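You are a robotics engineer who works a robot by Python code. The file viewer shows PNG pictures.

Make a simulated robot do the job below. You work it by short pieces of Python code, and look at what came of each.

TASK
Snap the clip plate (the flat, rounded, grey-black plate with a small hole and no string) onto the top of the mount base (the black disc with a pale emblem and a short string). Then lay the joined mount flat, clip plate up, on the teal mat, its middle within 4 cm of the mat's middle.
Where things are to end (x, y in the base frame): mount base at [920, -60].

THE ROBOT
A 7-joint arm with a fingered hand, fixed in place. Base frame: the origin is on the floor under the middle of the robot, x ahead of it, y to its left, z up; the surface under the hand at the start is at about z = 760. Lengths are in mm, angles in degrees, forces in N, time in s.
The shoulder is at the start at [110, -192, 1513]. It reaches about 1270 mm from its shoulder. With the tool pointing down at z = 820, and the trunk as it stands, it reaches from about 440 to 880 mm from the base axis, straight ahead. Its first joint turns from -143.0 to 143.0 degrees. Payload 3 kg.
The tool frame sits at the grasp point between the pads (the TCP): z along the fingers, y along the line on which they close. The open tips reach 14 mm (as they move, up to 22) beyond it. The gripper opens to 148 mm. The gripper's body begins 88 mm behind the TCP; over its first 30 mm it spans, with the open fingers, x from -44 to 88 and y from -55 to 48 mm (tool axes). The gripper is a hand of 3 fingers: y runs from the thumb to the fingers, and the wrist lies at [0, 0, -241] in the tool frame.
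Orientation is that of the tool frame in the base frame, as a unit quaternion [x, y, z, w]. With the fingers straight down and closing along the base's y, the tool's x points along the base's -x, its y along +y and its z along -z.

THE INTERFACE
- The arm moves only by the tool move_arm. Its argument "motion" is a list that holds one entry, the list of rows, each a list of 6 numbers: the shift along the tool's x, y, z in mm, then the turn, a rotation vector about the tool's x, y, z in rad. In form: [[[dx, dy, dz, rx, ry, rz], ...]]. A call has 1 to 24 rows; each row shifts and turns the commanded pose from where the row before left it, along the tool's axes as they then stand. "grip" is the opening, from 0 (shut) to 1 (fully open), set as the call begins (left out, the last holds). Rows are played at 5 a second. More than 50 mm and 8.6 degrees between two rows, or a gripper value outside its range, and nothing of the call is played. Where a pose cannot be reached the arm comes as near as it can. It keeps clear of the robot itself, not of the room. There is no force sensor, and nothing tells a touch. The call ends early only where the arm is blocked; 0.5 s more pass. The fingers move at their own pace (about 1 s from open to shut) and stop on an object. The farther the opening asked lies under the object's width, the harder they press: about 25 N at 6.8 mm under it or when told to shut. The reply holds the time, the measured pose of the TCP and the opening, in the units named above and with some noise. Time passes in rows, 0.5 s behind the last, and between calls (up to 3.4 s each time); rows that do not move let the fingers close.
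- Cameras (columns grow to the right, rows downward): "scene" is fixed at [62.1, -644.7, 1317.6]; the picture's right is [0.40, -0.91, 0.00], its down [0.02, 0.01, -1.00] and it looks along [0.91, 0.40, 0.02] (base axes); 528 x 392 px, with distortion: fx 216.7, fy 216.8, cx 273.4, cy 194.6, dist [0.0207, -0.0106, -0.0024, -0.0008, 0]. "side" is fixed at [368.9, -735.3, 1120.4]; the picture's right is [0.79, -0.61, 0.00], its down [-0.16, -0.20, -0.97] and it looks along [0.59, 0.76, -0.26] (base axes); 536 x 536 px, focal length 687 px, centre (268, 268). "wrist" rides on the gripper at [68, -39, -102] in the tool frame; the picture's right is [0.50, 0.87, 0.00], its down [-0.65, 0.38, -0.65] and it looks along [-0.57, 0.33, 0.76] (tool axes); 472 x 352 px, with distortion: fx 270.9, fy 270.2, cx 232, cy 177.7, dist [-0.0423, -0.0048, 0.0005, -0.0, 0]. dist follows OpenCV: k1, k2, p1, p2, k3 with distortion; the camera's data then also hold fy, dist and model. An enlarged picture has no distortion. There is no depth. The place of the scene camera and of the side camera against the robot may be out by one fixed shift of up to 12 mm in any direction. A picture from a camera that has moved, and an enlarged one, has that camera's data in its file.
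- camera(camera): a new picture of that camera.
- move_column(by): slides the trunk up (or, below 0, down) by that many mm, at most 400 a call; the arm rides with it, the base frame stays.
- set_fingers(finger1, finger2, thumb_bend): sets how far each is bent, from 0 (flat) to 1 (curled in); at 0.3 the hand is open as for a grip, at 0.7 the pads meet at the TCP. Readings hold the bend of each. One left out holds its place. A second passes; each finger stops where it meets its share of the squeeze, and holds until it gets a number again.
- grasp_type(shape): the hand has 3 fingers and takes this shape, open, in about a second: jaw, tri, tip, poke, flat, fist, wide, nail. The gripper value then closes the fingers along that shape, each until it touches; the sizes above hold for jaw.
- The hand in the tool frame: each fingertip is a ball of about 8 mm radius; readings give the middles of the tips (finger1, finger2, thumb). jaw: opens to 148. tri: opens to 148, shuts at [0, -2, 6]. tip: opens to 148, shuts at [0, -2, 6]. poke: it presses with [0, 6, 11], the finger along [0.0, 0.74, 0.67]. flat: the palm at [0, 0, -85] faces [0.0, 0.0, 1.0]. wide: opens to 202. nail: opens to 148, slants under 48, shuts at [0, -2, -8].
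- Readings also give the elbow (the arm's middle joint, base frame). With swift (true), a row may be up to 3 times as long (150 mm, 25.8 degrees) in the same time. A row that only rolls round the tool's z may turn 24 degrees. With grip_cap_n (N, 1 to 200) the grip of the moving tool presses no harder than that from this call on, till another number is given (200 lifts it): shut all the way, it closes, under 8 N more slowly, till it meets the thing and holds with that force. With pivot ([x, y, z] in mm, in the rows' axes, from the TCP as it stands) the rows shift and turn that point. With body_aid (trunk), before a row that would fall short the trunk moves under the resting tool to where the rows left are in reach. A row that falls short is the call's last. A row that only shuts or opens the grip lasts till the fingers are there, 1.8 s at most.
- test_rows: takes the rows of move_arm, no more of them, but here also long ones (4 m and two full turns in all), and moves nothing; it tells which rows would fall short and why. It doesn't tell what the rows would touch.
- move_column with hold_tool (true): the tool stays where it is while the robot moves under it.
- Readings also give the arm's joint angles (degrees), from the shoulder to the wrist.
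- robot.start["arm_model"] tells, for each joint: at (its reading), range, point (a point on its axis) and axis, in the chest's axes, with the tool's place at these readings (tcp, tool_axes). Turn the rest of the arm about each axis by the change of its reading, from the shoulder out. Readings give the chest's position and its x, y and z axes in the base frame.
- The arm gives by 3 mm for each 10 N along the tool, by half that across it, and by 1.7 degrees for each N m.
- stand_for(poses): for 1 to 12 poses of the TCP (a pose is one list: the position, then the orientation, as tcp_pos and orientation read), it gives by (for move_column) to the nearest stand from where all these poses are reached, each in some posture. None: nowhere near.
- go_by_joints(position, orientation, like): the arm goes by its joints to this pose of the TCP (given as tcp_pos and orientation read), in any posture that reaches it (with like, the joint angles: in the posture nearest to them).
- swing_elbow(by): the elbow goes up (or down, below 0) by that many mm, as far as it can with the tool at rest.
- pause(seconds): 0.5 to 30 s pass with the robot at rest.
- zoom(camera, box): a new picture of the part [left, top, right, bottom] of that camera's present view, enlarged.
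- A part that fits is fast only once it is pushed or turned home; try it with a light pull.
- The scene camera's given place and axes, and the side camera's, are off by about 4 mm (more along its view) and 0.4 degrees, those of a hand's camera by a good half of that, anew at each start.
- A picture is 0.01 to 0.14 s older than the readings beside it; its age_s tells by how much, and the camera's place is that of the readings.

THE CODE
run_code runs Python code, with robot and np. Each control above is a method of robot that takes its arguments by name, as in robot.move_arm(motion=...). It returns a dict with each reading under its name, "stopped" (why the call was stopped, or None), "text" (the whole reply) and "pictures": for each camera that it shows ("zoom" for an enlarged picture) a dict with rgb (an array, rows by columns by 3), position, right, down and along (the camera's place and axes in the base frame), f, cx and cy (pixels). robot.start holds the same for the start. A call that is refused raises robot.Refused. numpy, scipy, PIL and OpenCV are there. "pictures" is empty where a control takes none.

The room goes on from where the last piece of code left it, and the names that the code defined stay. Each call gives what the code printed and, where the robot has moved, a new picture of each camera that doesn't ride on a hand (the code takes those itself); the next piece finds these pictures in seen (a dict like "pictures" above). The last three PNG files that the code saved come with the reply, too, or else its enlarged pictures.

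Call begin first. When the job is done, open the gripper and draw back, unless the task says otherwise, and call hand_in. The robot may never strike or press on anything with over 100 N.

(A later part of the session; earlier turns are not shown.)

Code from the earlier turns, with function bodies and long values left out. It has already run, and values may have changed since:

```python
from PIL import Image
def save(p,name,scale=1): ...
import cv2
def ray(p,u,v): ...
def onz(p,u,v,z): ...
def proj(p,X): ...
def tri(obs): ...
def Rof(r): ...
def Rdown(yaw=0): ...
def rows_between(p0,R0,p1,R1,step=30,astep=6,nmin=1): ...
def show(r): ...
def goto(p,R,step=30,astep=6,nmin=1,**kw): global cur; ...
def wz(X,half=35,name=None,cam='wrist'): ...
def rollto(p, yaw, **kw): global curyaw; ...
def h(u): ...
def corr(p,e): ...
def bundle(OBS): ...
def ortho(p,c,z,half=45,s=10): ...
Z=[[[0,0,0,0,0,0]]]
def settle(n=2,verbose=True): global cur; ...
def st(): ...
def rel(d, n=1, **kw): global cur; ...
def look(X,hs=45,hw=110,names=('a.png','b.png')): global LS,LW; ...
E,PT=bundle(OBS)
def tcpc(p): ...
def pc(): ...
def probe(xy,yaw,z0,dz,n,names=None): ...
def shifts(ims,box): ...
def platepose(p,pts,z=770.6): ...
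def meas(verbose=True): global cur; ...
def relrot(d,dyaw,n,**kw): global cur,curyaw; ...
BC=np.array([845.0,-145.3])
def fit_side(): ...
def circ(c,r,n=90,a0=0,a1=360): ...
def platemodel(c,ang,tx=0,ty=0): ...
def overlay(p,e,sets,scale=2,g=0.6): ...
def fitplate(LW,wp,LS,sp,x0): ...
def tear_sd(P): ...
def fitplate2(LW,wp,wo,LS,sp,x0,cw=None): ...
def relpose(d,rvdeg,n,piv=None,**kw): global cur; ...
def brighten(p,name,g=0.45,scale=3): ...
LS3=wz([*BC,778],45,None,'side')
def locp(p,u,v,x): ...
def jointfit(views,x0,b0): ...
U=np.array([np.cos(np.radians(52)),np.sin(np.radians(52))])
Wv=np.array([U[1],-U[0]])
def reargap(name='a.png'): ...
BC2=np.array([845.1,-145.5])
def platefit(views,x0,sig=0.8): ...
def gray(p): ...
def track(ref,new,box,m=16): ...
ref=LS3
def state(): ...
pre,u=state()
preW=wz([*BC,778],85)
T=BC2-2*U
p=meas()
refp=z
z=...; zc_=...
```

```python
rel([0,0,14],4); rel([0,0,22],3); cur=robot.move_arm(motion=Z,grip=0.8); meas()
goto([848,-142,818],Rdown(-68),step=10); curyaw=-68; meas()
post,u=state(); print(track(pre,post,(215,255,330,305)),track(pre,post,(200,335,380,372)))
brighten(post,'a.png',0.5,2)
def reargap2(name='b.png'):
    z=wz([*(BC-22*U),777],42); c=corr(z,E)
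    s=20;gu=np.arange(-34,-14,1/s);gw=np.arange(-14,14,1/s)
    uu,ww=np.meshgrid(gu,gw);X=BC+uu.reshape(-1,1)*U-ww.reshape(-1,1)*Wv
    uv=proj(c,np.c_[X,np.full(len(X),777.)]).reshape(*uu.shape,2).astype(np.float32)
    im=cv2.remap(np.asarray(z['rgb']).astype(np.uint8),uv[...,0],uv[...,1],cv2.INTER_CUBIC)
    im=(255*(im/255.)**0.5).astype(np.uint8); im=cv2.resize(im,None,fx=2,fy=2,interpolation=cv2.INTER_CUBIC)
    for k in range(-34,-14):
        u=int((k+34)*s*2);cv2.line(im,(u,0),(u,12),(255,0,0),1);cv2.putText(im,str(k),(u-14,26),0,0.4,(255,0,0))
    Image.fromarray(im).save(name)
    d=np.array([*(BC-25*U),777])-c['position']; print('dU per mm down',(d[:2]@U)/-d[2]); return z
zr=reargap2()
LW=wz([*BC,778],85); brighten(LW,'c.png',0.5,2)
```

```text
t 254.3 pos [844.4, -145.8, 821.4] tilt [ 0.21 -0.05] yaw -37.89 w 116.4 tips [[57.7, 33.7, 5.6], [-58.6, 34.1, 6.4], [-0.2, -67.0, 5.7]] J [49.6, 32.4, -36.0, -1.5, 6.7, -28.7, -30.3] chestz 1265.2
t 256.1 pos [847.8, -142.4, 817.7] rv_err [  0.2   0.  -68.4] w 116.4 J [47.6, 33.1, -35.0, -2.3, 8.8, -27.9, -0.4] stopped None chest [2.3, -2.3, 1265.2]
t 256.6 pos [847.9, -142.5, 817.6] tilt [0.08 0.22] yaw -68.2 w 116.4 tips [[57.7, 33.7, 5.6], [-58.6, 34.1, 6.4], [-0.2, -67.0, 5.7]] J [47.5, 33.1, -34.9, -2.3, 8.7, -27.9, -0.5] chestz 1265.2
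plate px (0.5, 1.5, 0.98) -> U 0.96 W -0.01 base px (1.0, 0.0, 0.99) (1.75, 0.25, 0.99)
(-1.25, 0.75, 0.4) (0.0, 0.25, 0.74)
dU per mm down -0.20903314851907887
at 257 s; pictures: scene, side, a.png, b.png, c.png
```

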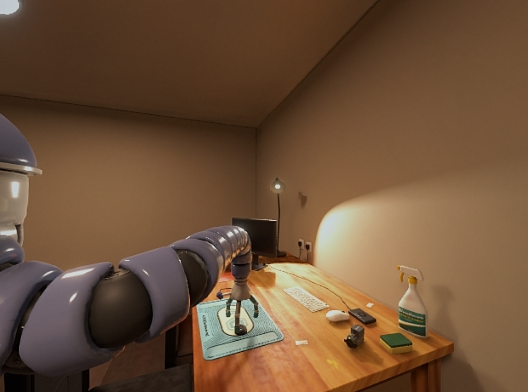

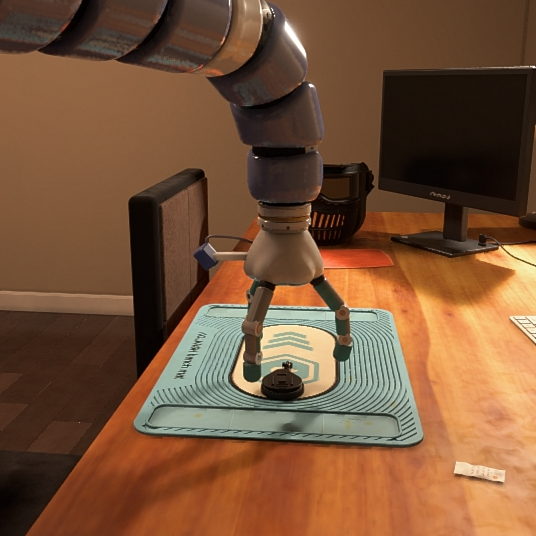

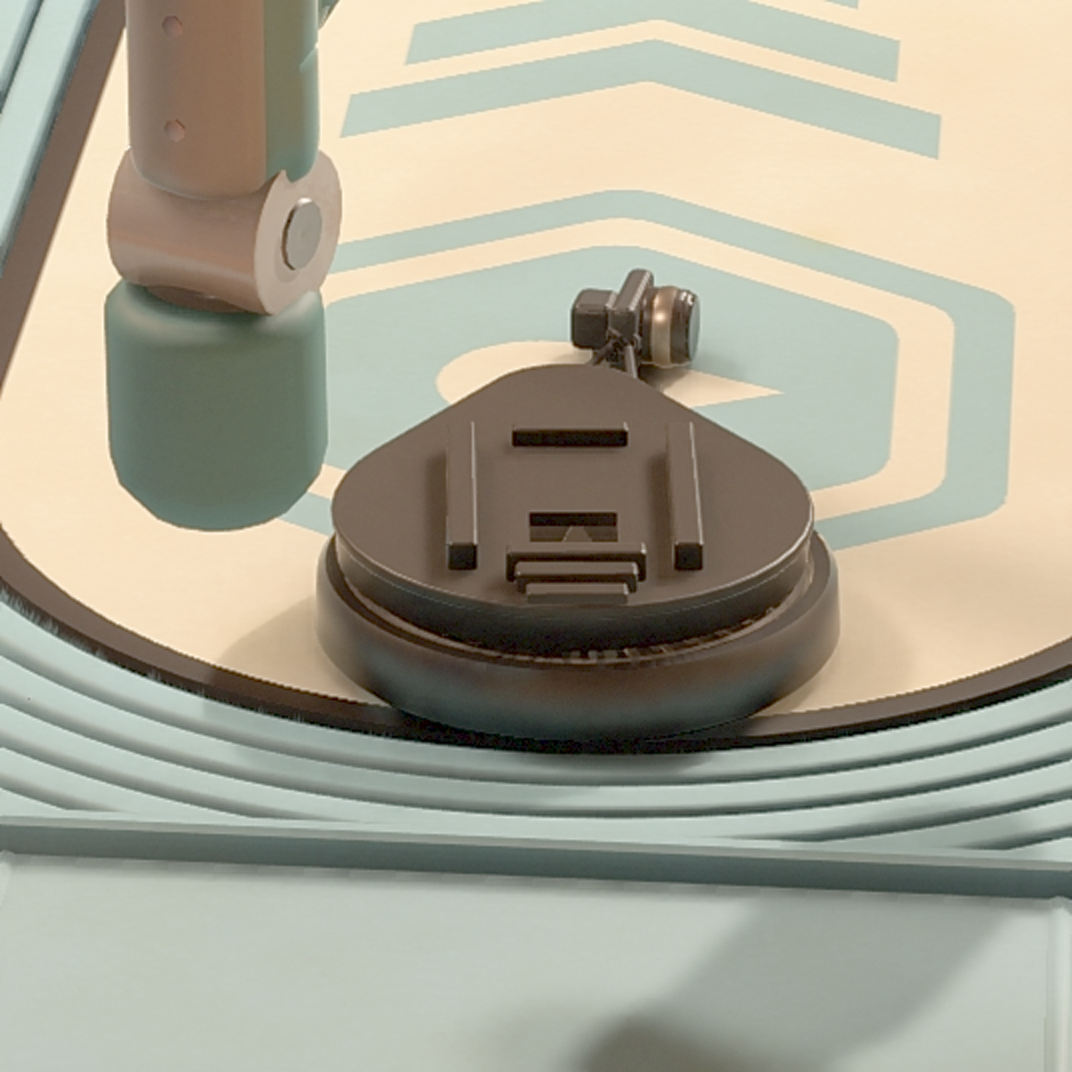

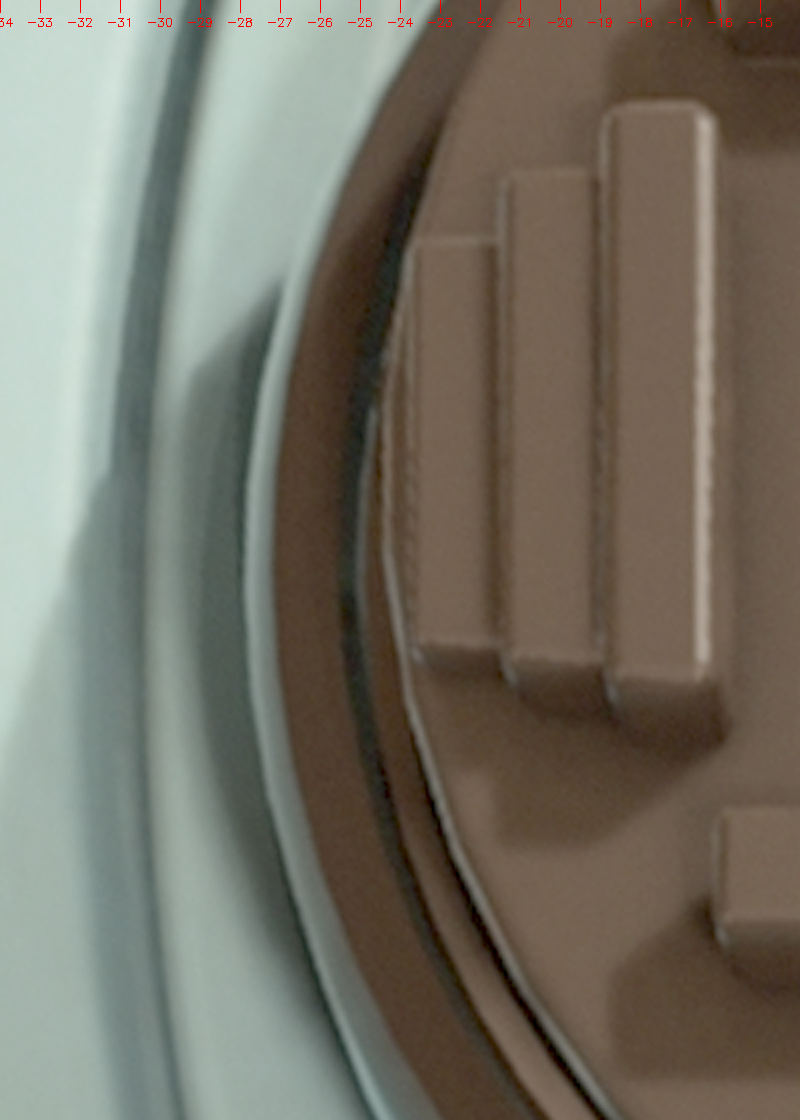

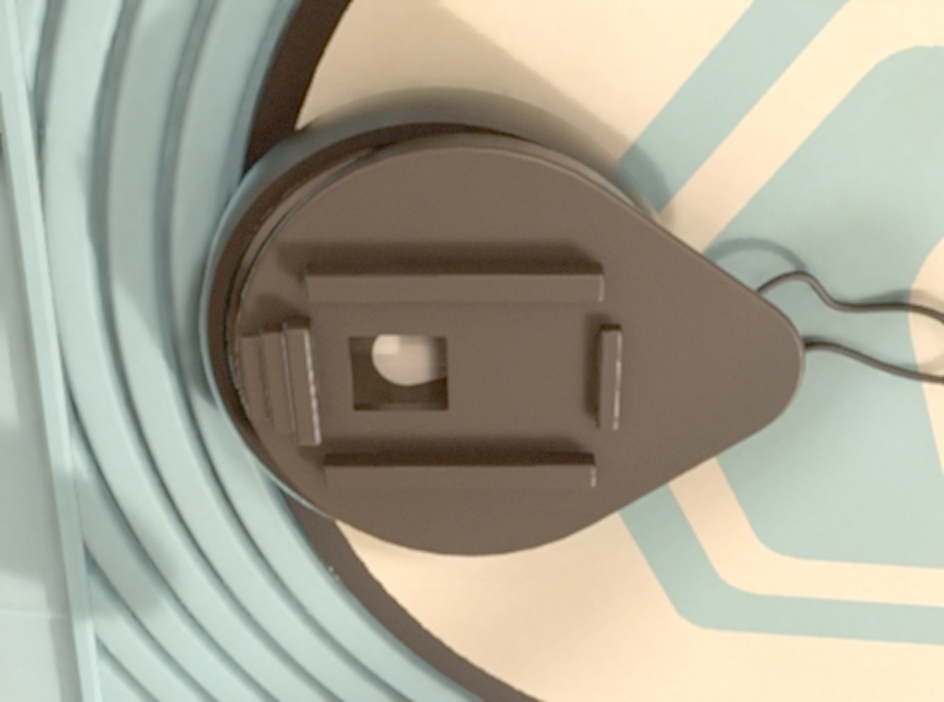

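```python
goto([847.5,-143.5,812],Rdown(-38),step=10); curyaw=-38
cur=robot.grasp_type(shape='nail'); cur=robot.move_arm(motion=Z,grip=0.36,grip_cap_n=10)
meas(); T=BC2+1.0*U+0.6*Wv
goto([*T,792],Rdown(-38),step=8)
ps=[meas()]
for i in range(3):
    rel([0,0,-3]); ps.append(meas()+[0,0,3*(i+1)])
est=np.mean(ps,0)-[0,0,9]; print(est)
rel([*(T-est[:2]),776.5-est[2]],3); p=meas()
ref2=post
def state2():
    z=wz([*BC,778],45,None,'side')
    a=track(ref2,z,(208,262,240,298));b=track(ref2,z,(152,315,215,362));c=track(ref2,z,(365,310,425,360))
    print('plate px',a,'base px',b,c);return z,a
z,a=state2()
look([*BC,778],45,120); brighten(LW,'b.png',0.5,2); brighten(LS,'a.png',0.5,2)
```

```text
t 258.4 pos [847.4, -143.9, 810.1] rv_err [ -0.2   0.4 -37.9] w 116.4 J [47.4, 32.1, -34.7, -1.7, 5.8, -28.5, -30.5] stopped None chest [2.4, -2.2, 1265.2]
t 262.3 pos [847.0, -143.3, 810.6] tilt [-0.4  -0.05] yaw -37.97 w 52.0 tips [[29.5, 17.6, -5.2], [-29.9, 16.2, -4.6], [-0.3, -34.9, -4.6]] J [47.5, 32.1, -34.8, -1.7, 5.8, -28.5, -30.5] chestz 1265.2
t 263.5 pos [848.3, -145.7, 791.7] rv_err [ -0.1  -0.4 -38.1] w 52.0 J [47.3, 32.0, -34.8, -2.5, 5.2, -27.3, -30.5] stopped None chest [2.4, -2.3, 1265.2]
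t 264.0 pos [847.7, -145.3, 791.8] tilt [ 0.32 -0.18] yaw -38.06 w 52.0 tips [[29.5, 17.6, -5.2], [-29.9, 16.2, -4.6], [-0.3, -34.9, -4.6]] J [47.3, 32.0, -34.8, -2.5, 5.2, -27.3, -30.5] chestz 1265.2
t 265.0 pos [846.5, -145.7, 790.3] tilt [ 0.3  -0.24] yaw -38.04 w 52.0 tips [[29.5, 17.6, -5.2], [-29.9, 16.2, -4.6], [-0.3, -34.9, -4.6]] J [47.4, 32.0, -34.8, -2.6, 5.2, -27.2, -30.5] chestz 1265.2
t 266.2 pos [846.8, -146.2, 786.2] tilt [ 0.34 -0.21] yaw -38.02 w 52.0 tips [[29.5, 17.6, -5.2], [-29.9, 16.2, -4.6], [-0.3, -34.9, -4.6]] J [47.2, 32.0, -34.7, -2.7, 5.1, -27.0, -30.6] chestz 1265.2
t 267.3 pos [846.7, -148.0, 784.2] tilt [ 0.38 -0.23] yaw -38.08 w 52.0 tips [[29.5, 17.6, -5.2], [-29.9, 16.2, -4.6], [-0.3, -34.9, -4.6]] J [47.1, 31.9, -34.6, -2.8, 4.9, -26.9, -30.7] chestz 1265.2
[ 846.925 -146.3    783.625]
t 268.7 pos [846.3, -145.6, 777.0] tilt [ 0.31 -0.22] yaw -38.09 w 52.0 tips [[29.5, 17.6, -5.2], [-29.9, 16.2, -4.6], [-0.3, -34.9, -4.6]] J [46.6, 31.8, -34.4, -3.0, 4.7, -26.6, -30.7] chestz 1265.2
plate px (0.0, 0.0, 0.98) base px (0.0, 0.0, 0.99) (-0.25, 0.25, 0.81)
at 269 s; pictures: scene, side, b.png, a.png
```

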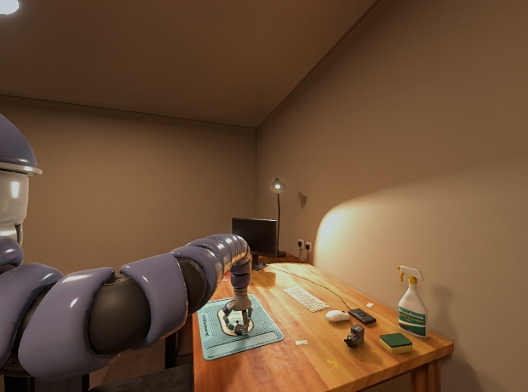

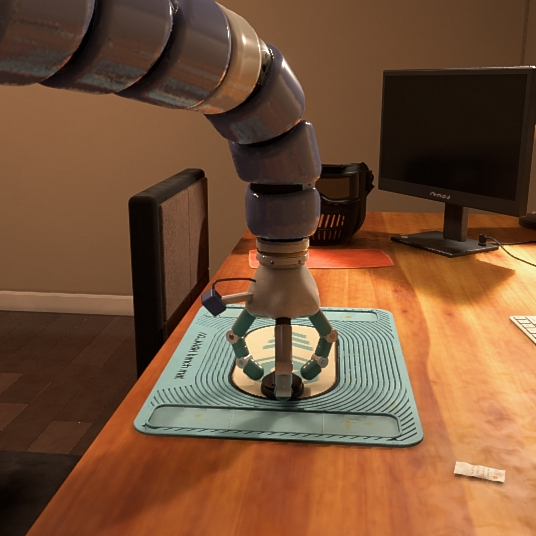

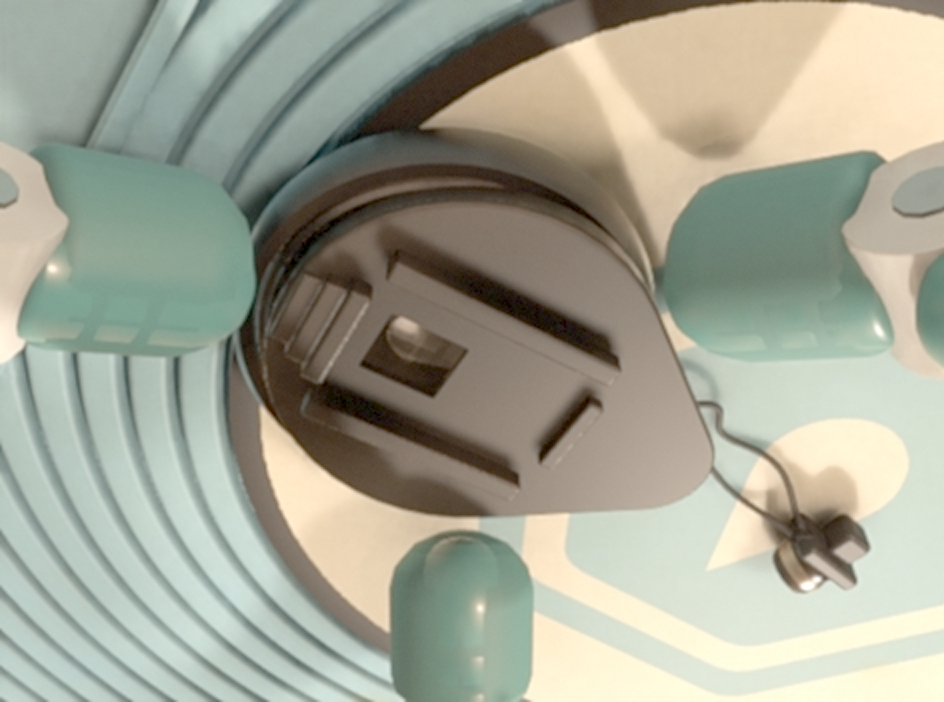

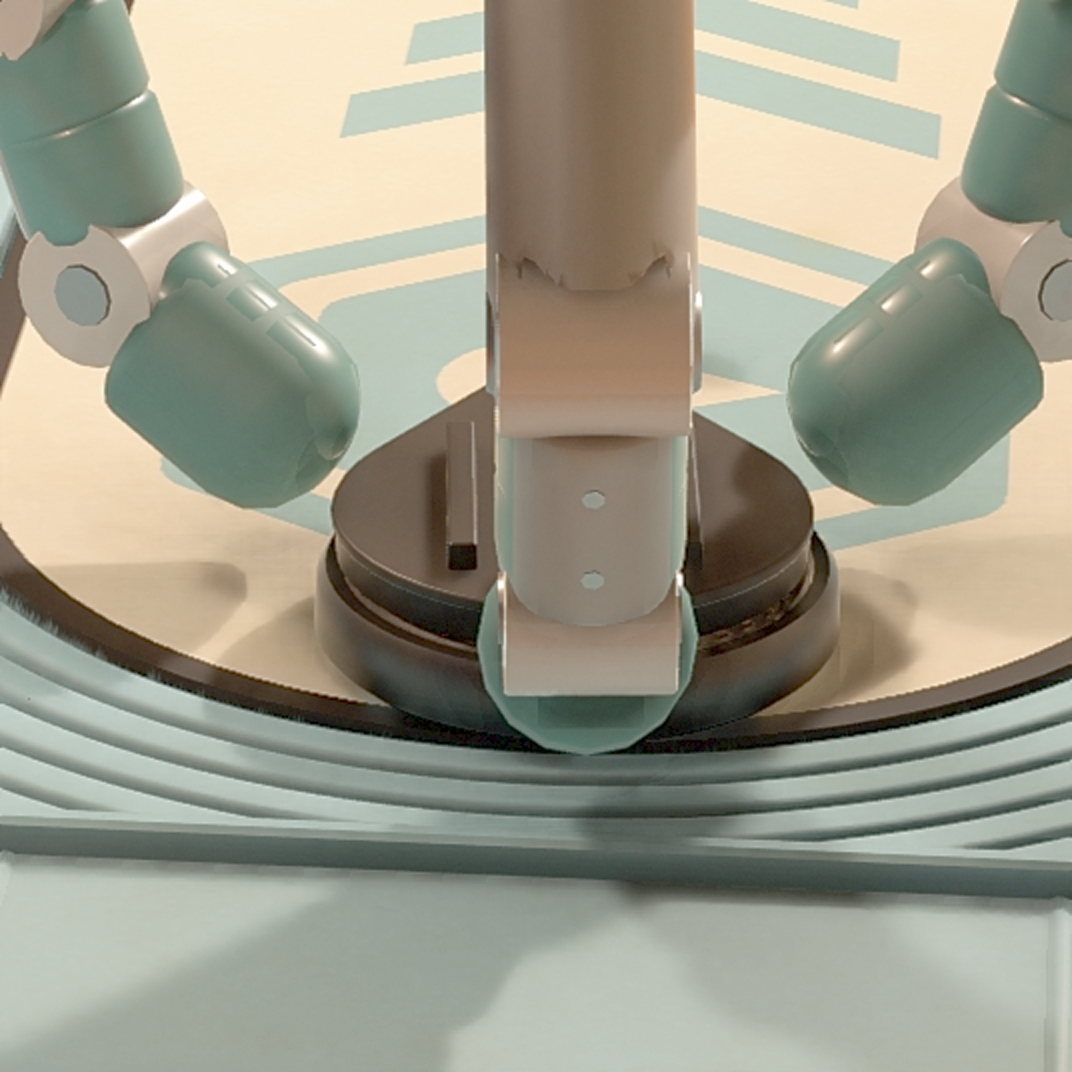

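```python
rel([*(0.3*Wv-1.5*U),-0.7],2); robot.pause(seconds=0.5); z,a=state2()
for i in range(12):
    if a[1]>=3.4: break
    rel([*(-(0.8 if a[1]<2.4 else 0.5)*U),0],2); robot.pause(seconds=0.5); z,a=state2()
meas()
look([*BC,778],45,120); brighten(LW,'b.png',0.5,2); brighten(LS,'a.png',0.5,2)
```

```text
plate px (0.0, 0.0, 0.97) base px (0.0, 0.0, 0.99) (0.0, 0.0, 0.79)
plate px (0.0, 0.0, 0.98) base px (0.0, 0.0, 0.99) (0.0, 0.0, 0.8)
plate px (0.0, 0.0, 0.98) base px (0.0, 0.0, 0.99) (0.0, 0.0, 0.79)
plate px (0.0, 0.0, 0.97) base px (0.0, 0.0, 0.99) (0.0, 0.0, 0.79)
plate px (0.0, 0.0, 0.97) base px (0.0, 0.0, 0.98) (0.0, 0.0, 0.79)
plate px (0.0, 0.0, 0.97) base px (0.0, 0.0, 0.98) (0.0, 0.0, 0.78)
plate px (-0.25, 0.0, 0.96) base px (0.0, 0.0, 0.97) (0.0, 0.0, 0.78)
plate px (-3.5, 0.75, 0.94) base px (0.0, 0.0, 0.97) (-0.25, 0.0, 0.8)
plate px (-0.25, 1.25, 0.95) base px (0.0, 0.0, 0.96) (0.0, 0.0, 0.74)
plate px (1.75, 3.75, 0.95) base px (-0.25, 0.0, 0.96) (0.25, 0.0, 0.77)
t 280.2 pos [842.1, -151.9, 775.8] tilt [ 0.24 -0.32] yaw -38.05 w 52.0 tips [[29.5, 17.6, -5.2], [-29.9, 16.2, -4.6], [-0.3, -34.9, -4.6]] J [48.3, 32.0, -35.3, -3.2, 5.2, -26.4, -30.8] chestz 1265.2
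at 280 s; pictures: scene, side, b.png, a.png
```

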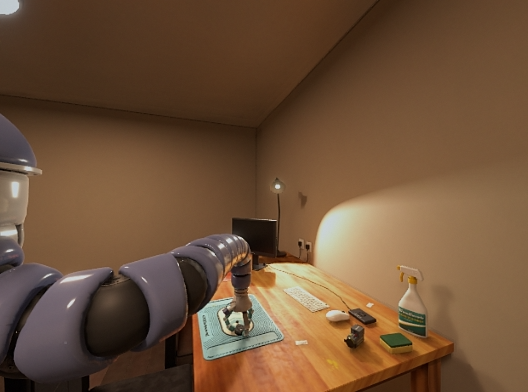

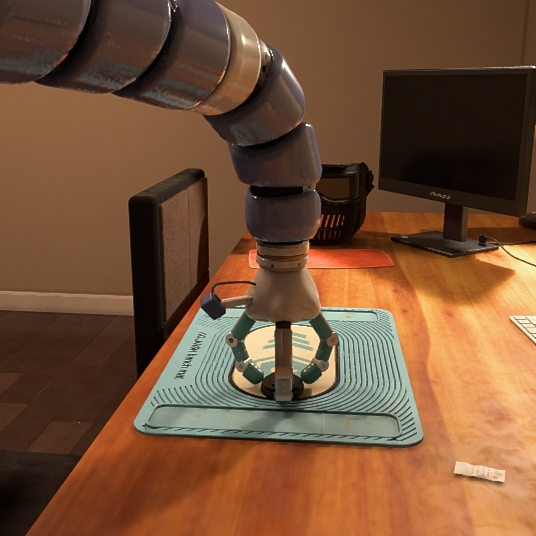

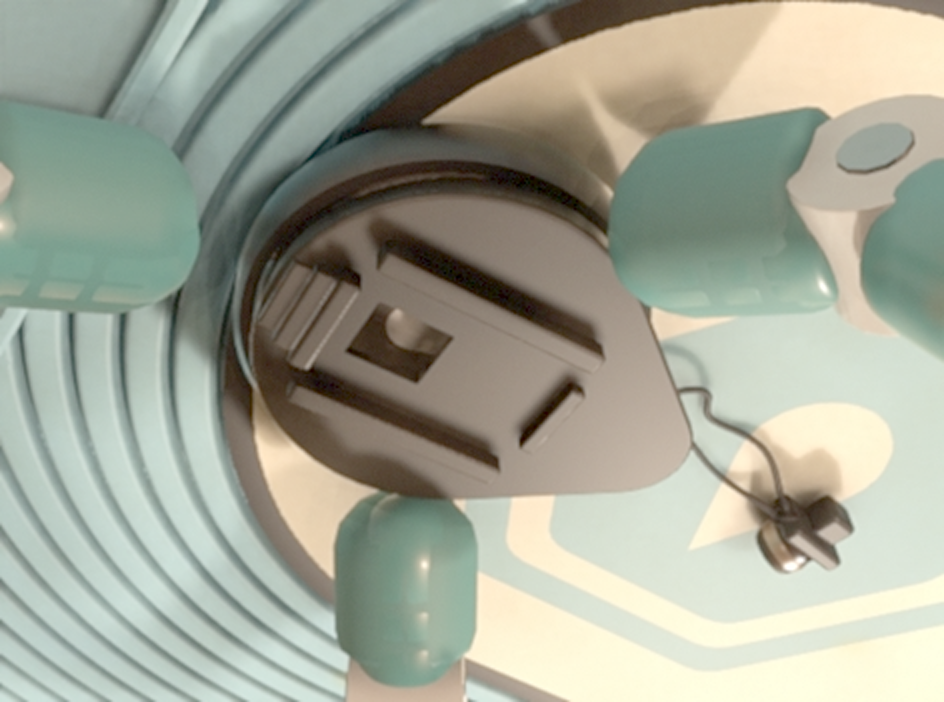

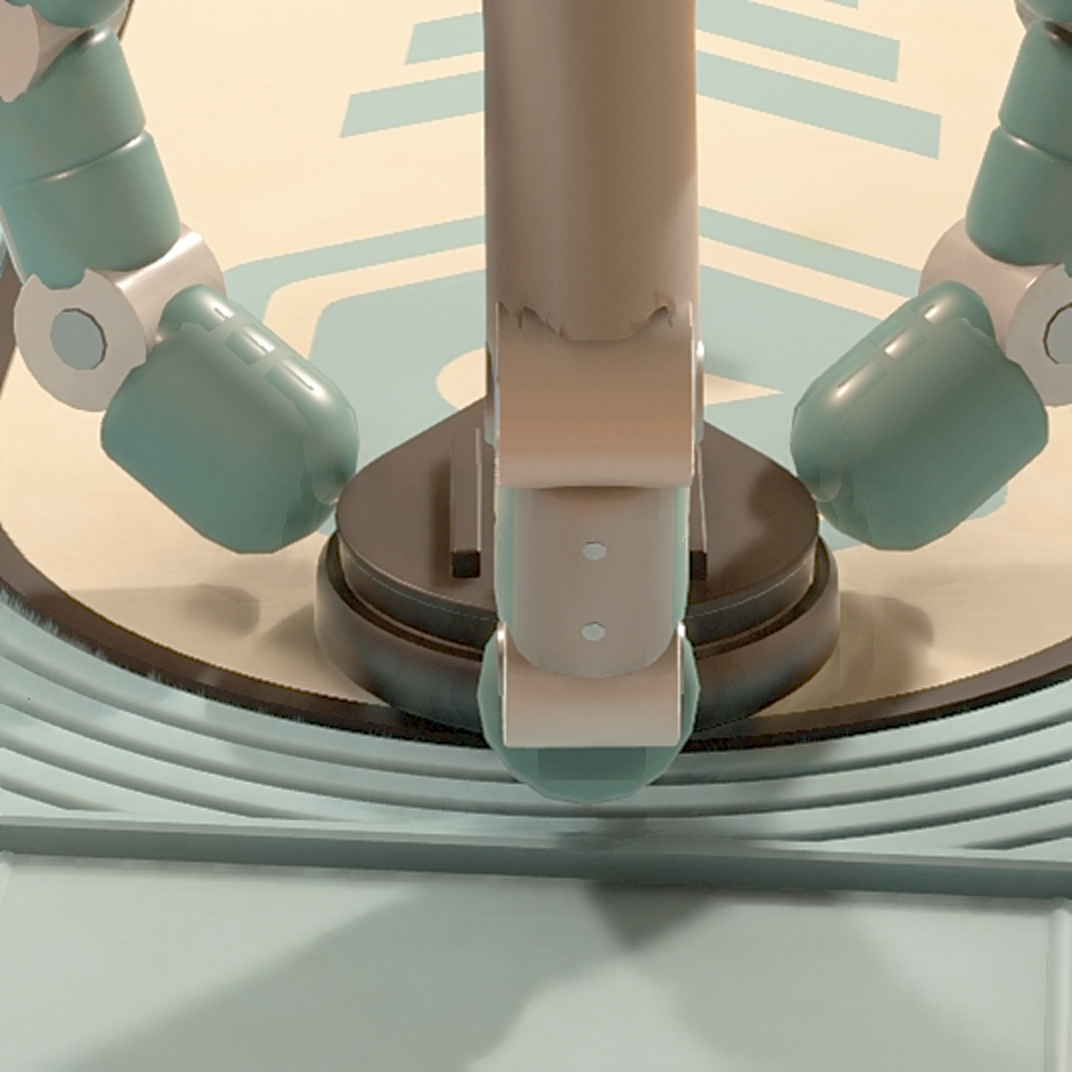

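```python
rel([*(5*U),0],3); rel([0,0,12],3); rel([0,0,28],3); cur=robot.move_arm(motion=Z,grip=0.8); meas()
goto([848,-142,818],Rdown(-68),step=10); curyaw=-68; meas()
pre2,a=state2(); brighten(pre2,'a.png',0.5,2)
zr=reargap2()
LW=wz([*BC,778],85); brighten(LW,'c.png',0.5,2)
```

```text
t 285.0 pos [843.9, -147.3, 813.4] tilt [ 0.33 -0.26] yaw -38.1 w 117.8 tips [[57.6, 34.0, 6.1], [-58.1, 33.9, 6.3], [-0.6, -67.2, 6.2]] J [49.7, 32.5, -36.1, -1.8, 6.5, -28.3, -30.1] chestz 1265.2
t 286.5 pos [849.7, -142.6, 820.1] rv_err [  0.   -0.1 -67.6] w 117.8 J [47.1, 33.1, -34.8, -2.2, 8.6, -28.1, -1.0] stopped None chest [2.4, -2.2, 1265.2]
t 287.0 pos [848.7, -141.7, 819.5] tilt [ 0.05 -0.06] yaw -67.55 w 117.8 tips [[57.6, 34.0, 6.1], [-58.1, 33.9, 6.3], [-0.6, -67.2, 6.2]] J [47.1, 33.1, -34.8, -2.2, 8.6, -28.1, -1.0] chestz 1265.2
plate px (0.5, 3.75, 0.98) base px (-0.25, 0.0, 0.99) (0.25, 0.0, 0.99)
dU per mm down -0.21256398514945746
at 287 s; pictures: scene, side, a.png, b.png, c.png
```

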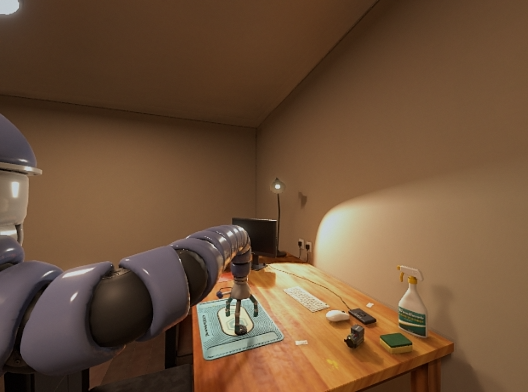

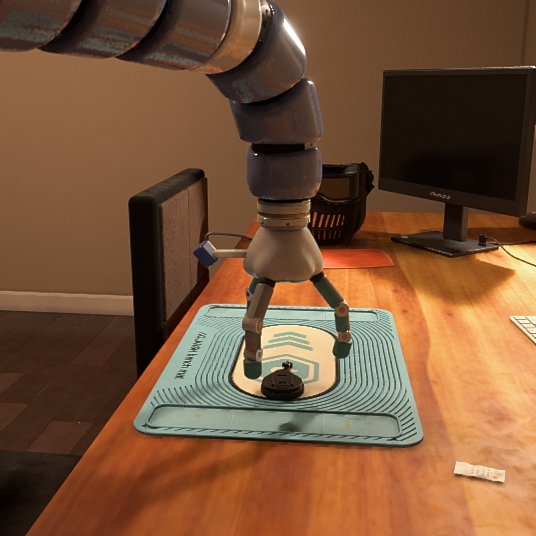

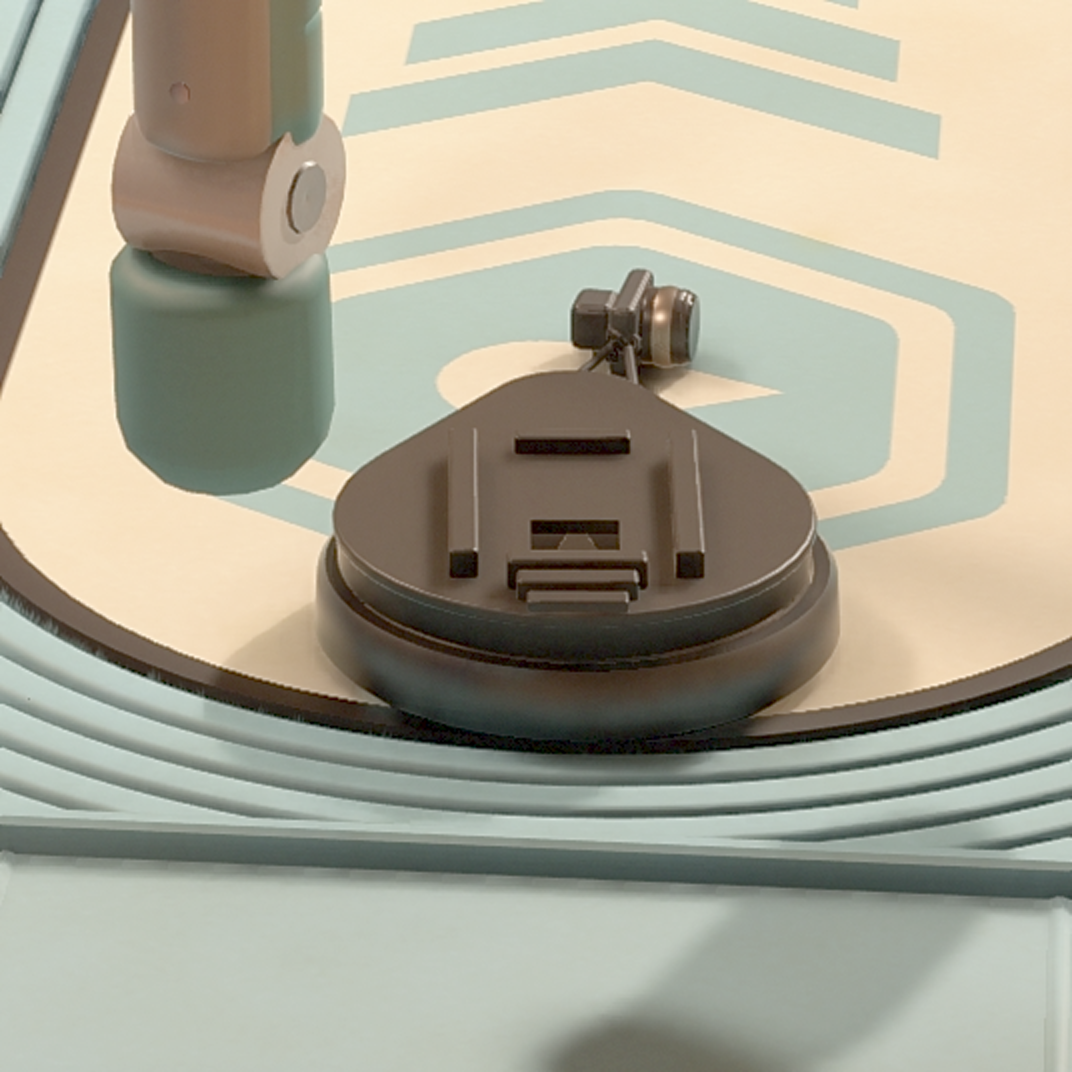

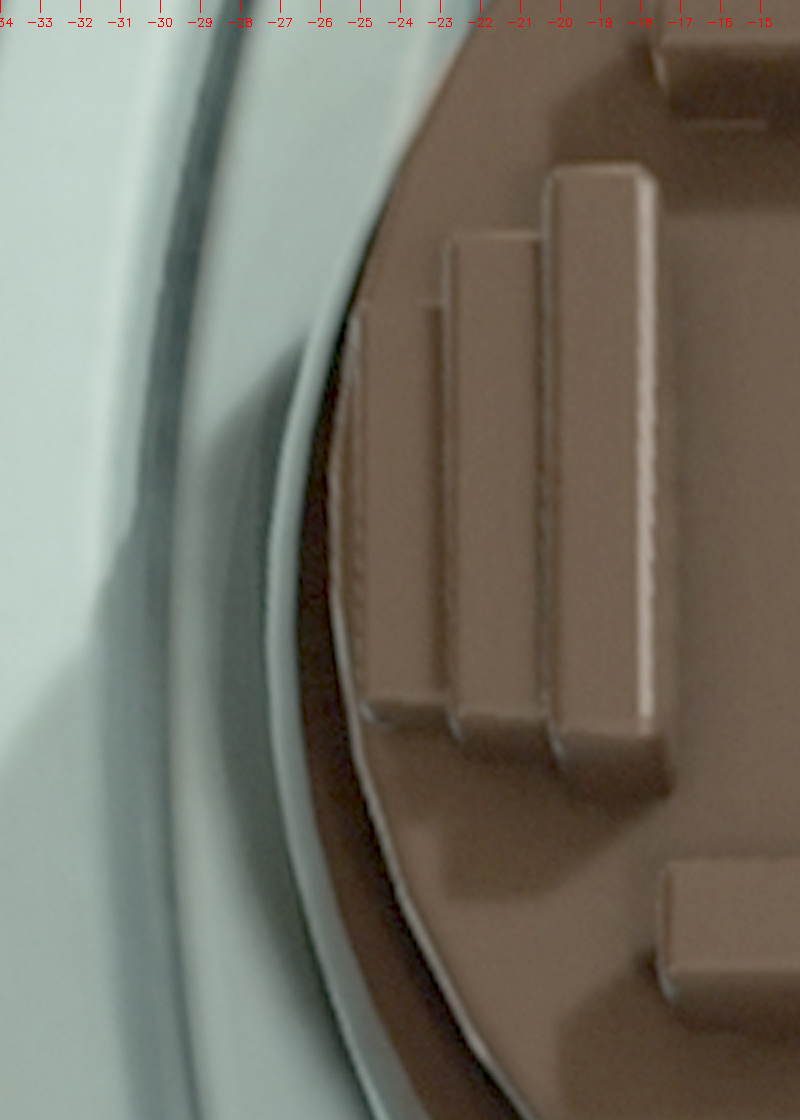

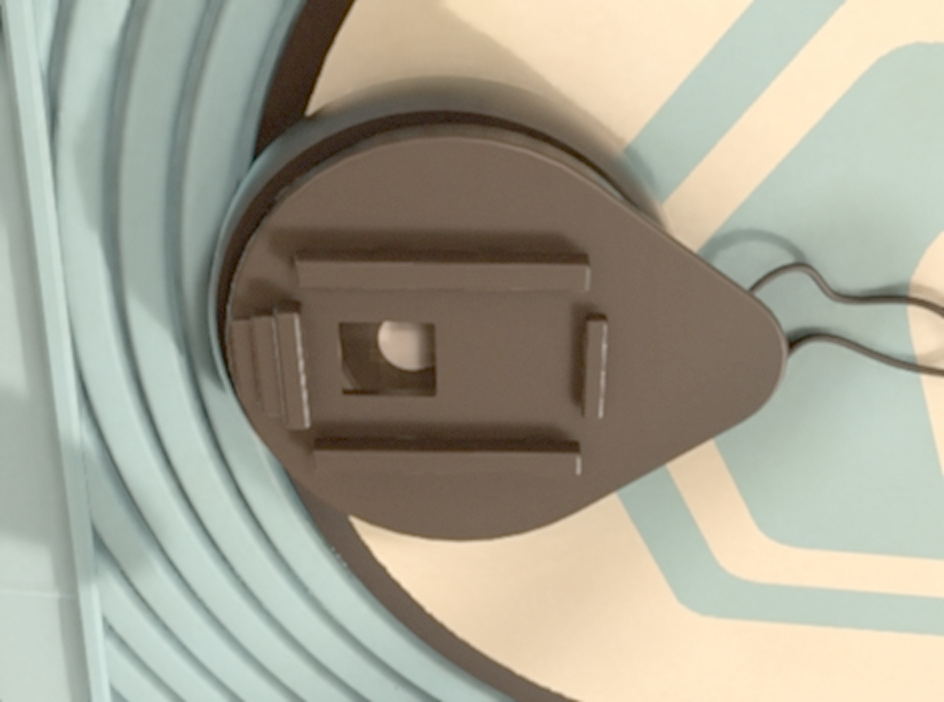

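```python
BC3=BC2-0.8*U+0.3*Wv
goto([*(BC3-2*U),815],Rdown(-38),step=10); curyaw=-38
cur=robot.grasp_type(shape='tip'); cur=robot.move_arm(motion=Z,grip=0.0,grip_cap_n=40); p=meas()
T=BC3-2*U
rel([T[0]-p[0],T[1]-p[1],804-p[2]],3); ps=[meas()]
for i in range(2):
    rel([0,0,-2]); ps.append(meas()+[0,0,2*(i+1)])
est=np.mean(ps,0)-[0,0,4]; rel([*(T-est[:2]),798-est[2]],2); meas(); zc_=798
refp=wz([*BC,778],45,None,'side')
for i in range(8):
    rel([0,0,-2],1); zc_-=2; p=meas(False); z=wz([*BC,778],45,None,'side')
    print(zc_,p,'plate',track(refp,z,(215,285,335,312)),track(refp,z,(160,245,200,290)),'base',track(refp,z,(200,338,380,372)))
brighten(z,'a.png',0.5,2)
```

```text
t 288.4 pos [844.0, -149.2, 817.4] rv_err [ -0.1   0.2 -38.4] w 117.8 J [49.2, 32.3, -35.6, -1.6, 6.5, -28.7, -30.1] stopped None chest [2.3, -2.3, 1265.2]
t 295.5 pos [843.6, -148.4, 817.5] tilt [-0.27 -0.04] yaw -38.49 w 0.0 tips [[5.2, 2.4, 5.9], [-4.9, 2.0, 7.0], [-0.1, -5.8, 4.6]] J [49.2, 32.3, -35.6, -1.6, 6.5, -28.7, -30.0] chestz 1265.2
t 297.0 pos [842.7, -146.9, 801.4] tilt [-0.26 -0.07] yaw -38.5 w 0.0 tips [[5.2, 2.4, 5.9], [-4.9, 2.0, 7.0], [-0.1, -5.8, 4.6]] J [48.7, 32.1, -35.4, -2.1, 6.0, -28.0, -30.0] chestz 1265.2
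t 298.1 pos [842.3, -147.5, 798.4] tilt [-0.27 -0.06] yaw -38.51 w 0.0 tips [[5.2, 2.4, 5.9], [-4.9, 2.0, 7.0], [-0.1, -5.8, 4.6]] J [48.5, 32.1, -35.3, -2.2, 5.9, -27.8, -30.1] chestz 1265.2
t 299.2 pos [843.5, -146.7, 797.3] tilt [-0.29 -0.03] yaw -38.49 w 0.0 tips [[5.2, 2.4, 5.9], [-4.9, 2.0, 7.0], [-0.1, -5.8, 4.6]] J [48.3, 32.1, -35.2, -2.2, 5.8, -27.8, -30.1] chestz 1265.2
t 300.2 pos [843.6, -147.4, 797.5] tilt [-0.27 -0.04] yaw -38.49 w 0.0 tips [[5.2, 2.4, 5.9], [-4.9, 2.0, 7.0], [-0.1, -5.8, 4.6]] J [48.2, 32.1, -35.2, -2.2, 5.8, -27.8, -30.2] chestz 1265.2
796 [ 843.3 -146.9  796.4] plate (0.0, 0.0, 0.92) (0.0, 0.0, 1.0) base (0.0, 0.0, 0.98)
794 [ 842.4 -147.2  794.7] plate (0.0, 0.0, 0.76) (0.0, 0.0, 0.99) base (0.0, 0.0, 0.98)
792 [ 844.5 -147.9  793.4] plate (3.0, 0.5, 0.72) (2.25, -0.25, 0.95) base (1.0, 0.0, 0.97)
790 [ 843.8 -148.5  793.7] plate (3.5, 2.0, 0.74) (2.75, 1.0, 0.93) base (1.0, 0.25, 0.96)
788 [ 843.9 -147.9  793.6] plate (4.5, 2.25, 0.72) (3.5, 1.0, 0.93) base (1.5, 0.25, 0.96)
786 [ 843.8 -148.6  792.8] plate (6.0, 2.75, 0.71) (4.75, 1.5, 0.93) base (3.0, 0.5, 0.95)
784 [ 844.3 -148.2  792.6] plate (6.25, 3.0, 0.72) (5.25, 1.75, 0.93) base (4.25, 0.75, 0.94)
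782 [ 844.4 -148.   792.1] plate (7.5, 3.0, 0.73) (6.25, 1.75, 0.92) base (4.75, 0.75, 0.94)
at 309 s; pictures: scene, side, a.png
```

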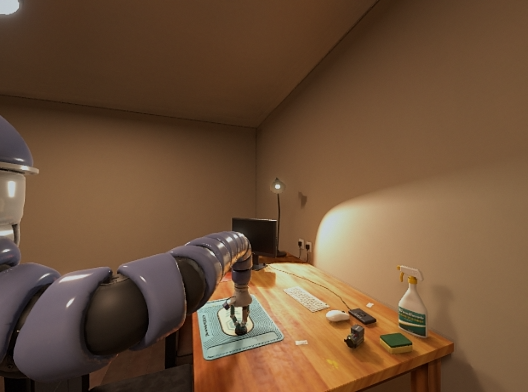

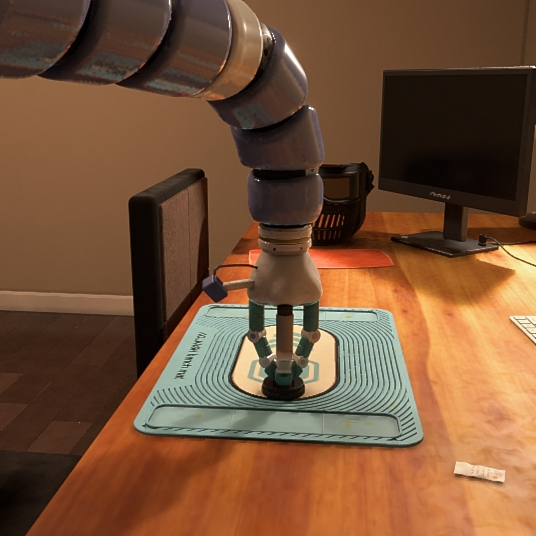

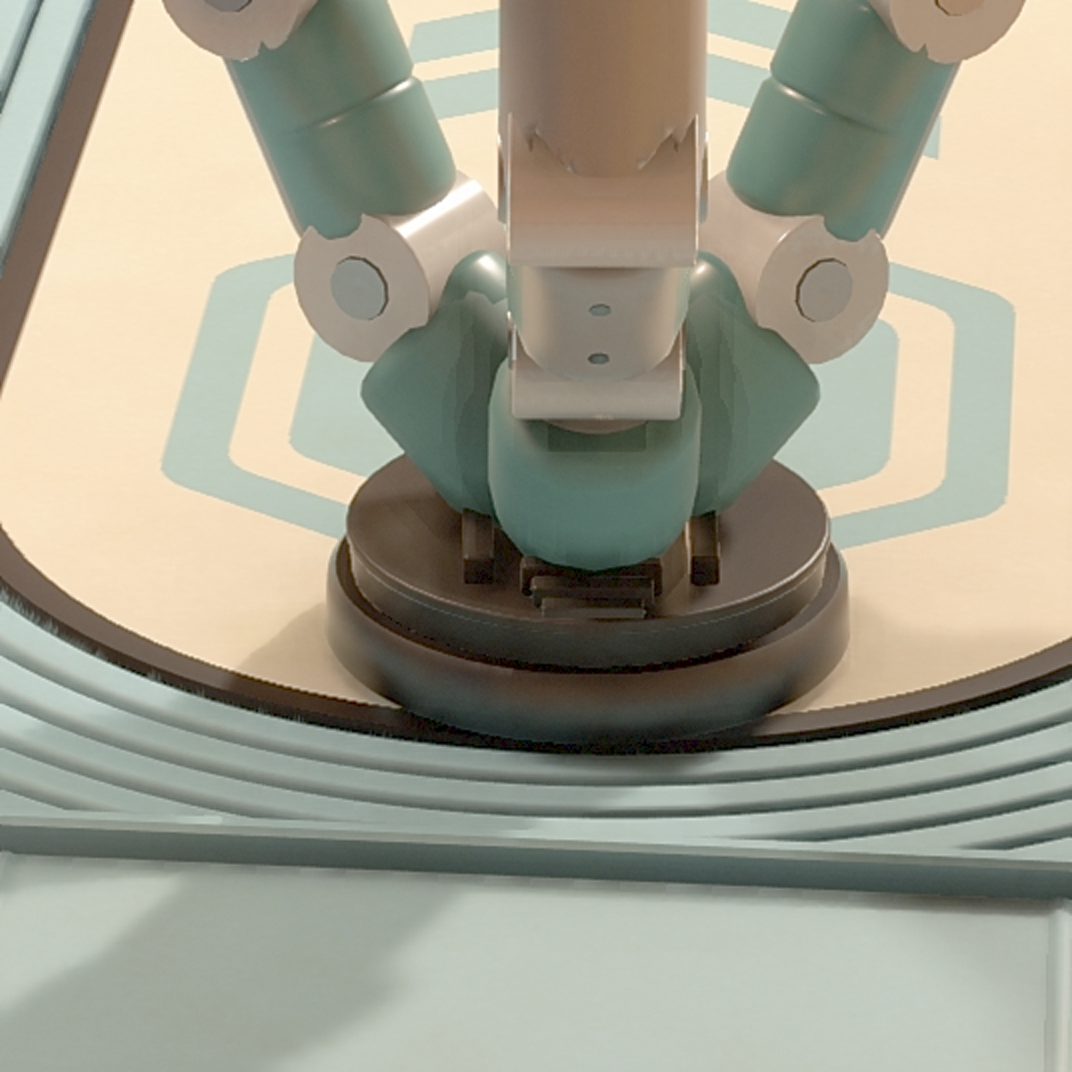

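```python
rel([0,0,14],4); rel([0,0,22],3); cur=robot.move_arm(motion=Z,grip=0.8); meas()
goto([848,-142,818],Rdown(-68),step=10); curyaw=-68; meas()
post2=wz([*BC,778],45,None,'side'); brighten(post2,'a.png',0.5,2)
print('plate rear',track(pre2,post2,(215,265,360,310)),'plate tip',track(pre2,post2,(240,190,330,235)),'base',track(pre2,post2,(155,310,215,362)),track(pre2,post2,(365,310,425,360)),'toggle',track(pre2,post2,(280,130,355,180)))
zr=reargap2()
LW=wz([*BC,778],85); brighten(LW,'c.png',0.5,2)
```

```text
t 312.8 pos [845.6, -148.4, 818.6] tilt [-0.32 -0.06] yaw -38.52 w 117.9 tips [[58.2, 33.9, 6.1], [-57.3, 33.3, 5.5], [0.3, -66.9, 6.7]] J [48.9, 32.3, -35.4, -1.5, 6.5, -28.9, -30.1] chestz 1267.2
t 314.3 pos [847.2, -141.9, 817.2] rv_err [  0.5   0.  -67.8] w 117.9 J [48.1, 33.0, -35.3, -2.2, 8.6, -28.0, -0.7] stopped None chest [2.2, -2.5, 1267.2]
t 314.8 pos [847.1, -141.4, 817.4] tilt [0.22 0.4 ] yaw -67.82 w 117.9 tips [[58.2, 33.9, 6.1], [-57.3, 33.3, 5.5], [0.3, -66.9, 6.7]] J [48.1, 33.0, -35.3, -2.2, 8.6, -28.0, -0.8] chestz 1267.2
plate rear (7.75, 0.75, 0.97) plate tip (6.5, 0.25, 0.97) base (9.5, 1.75, 0.96) (6.25, -1.0, 0.97) toggle (0.0, 0.0, 1.0)
dU per mm down -0.2093340390689393
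at 315 s; pictures: scene, side, a.png, b.png, c.png
```

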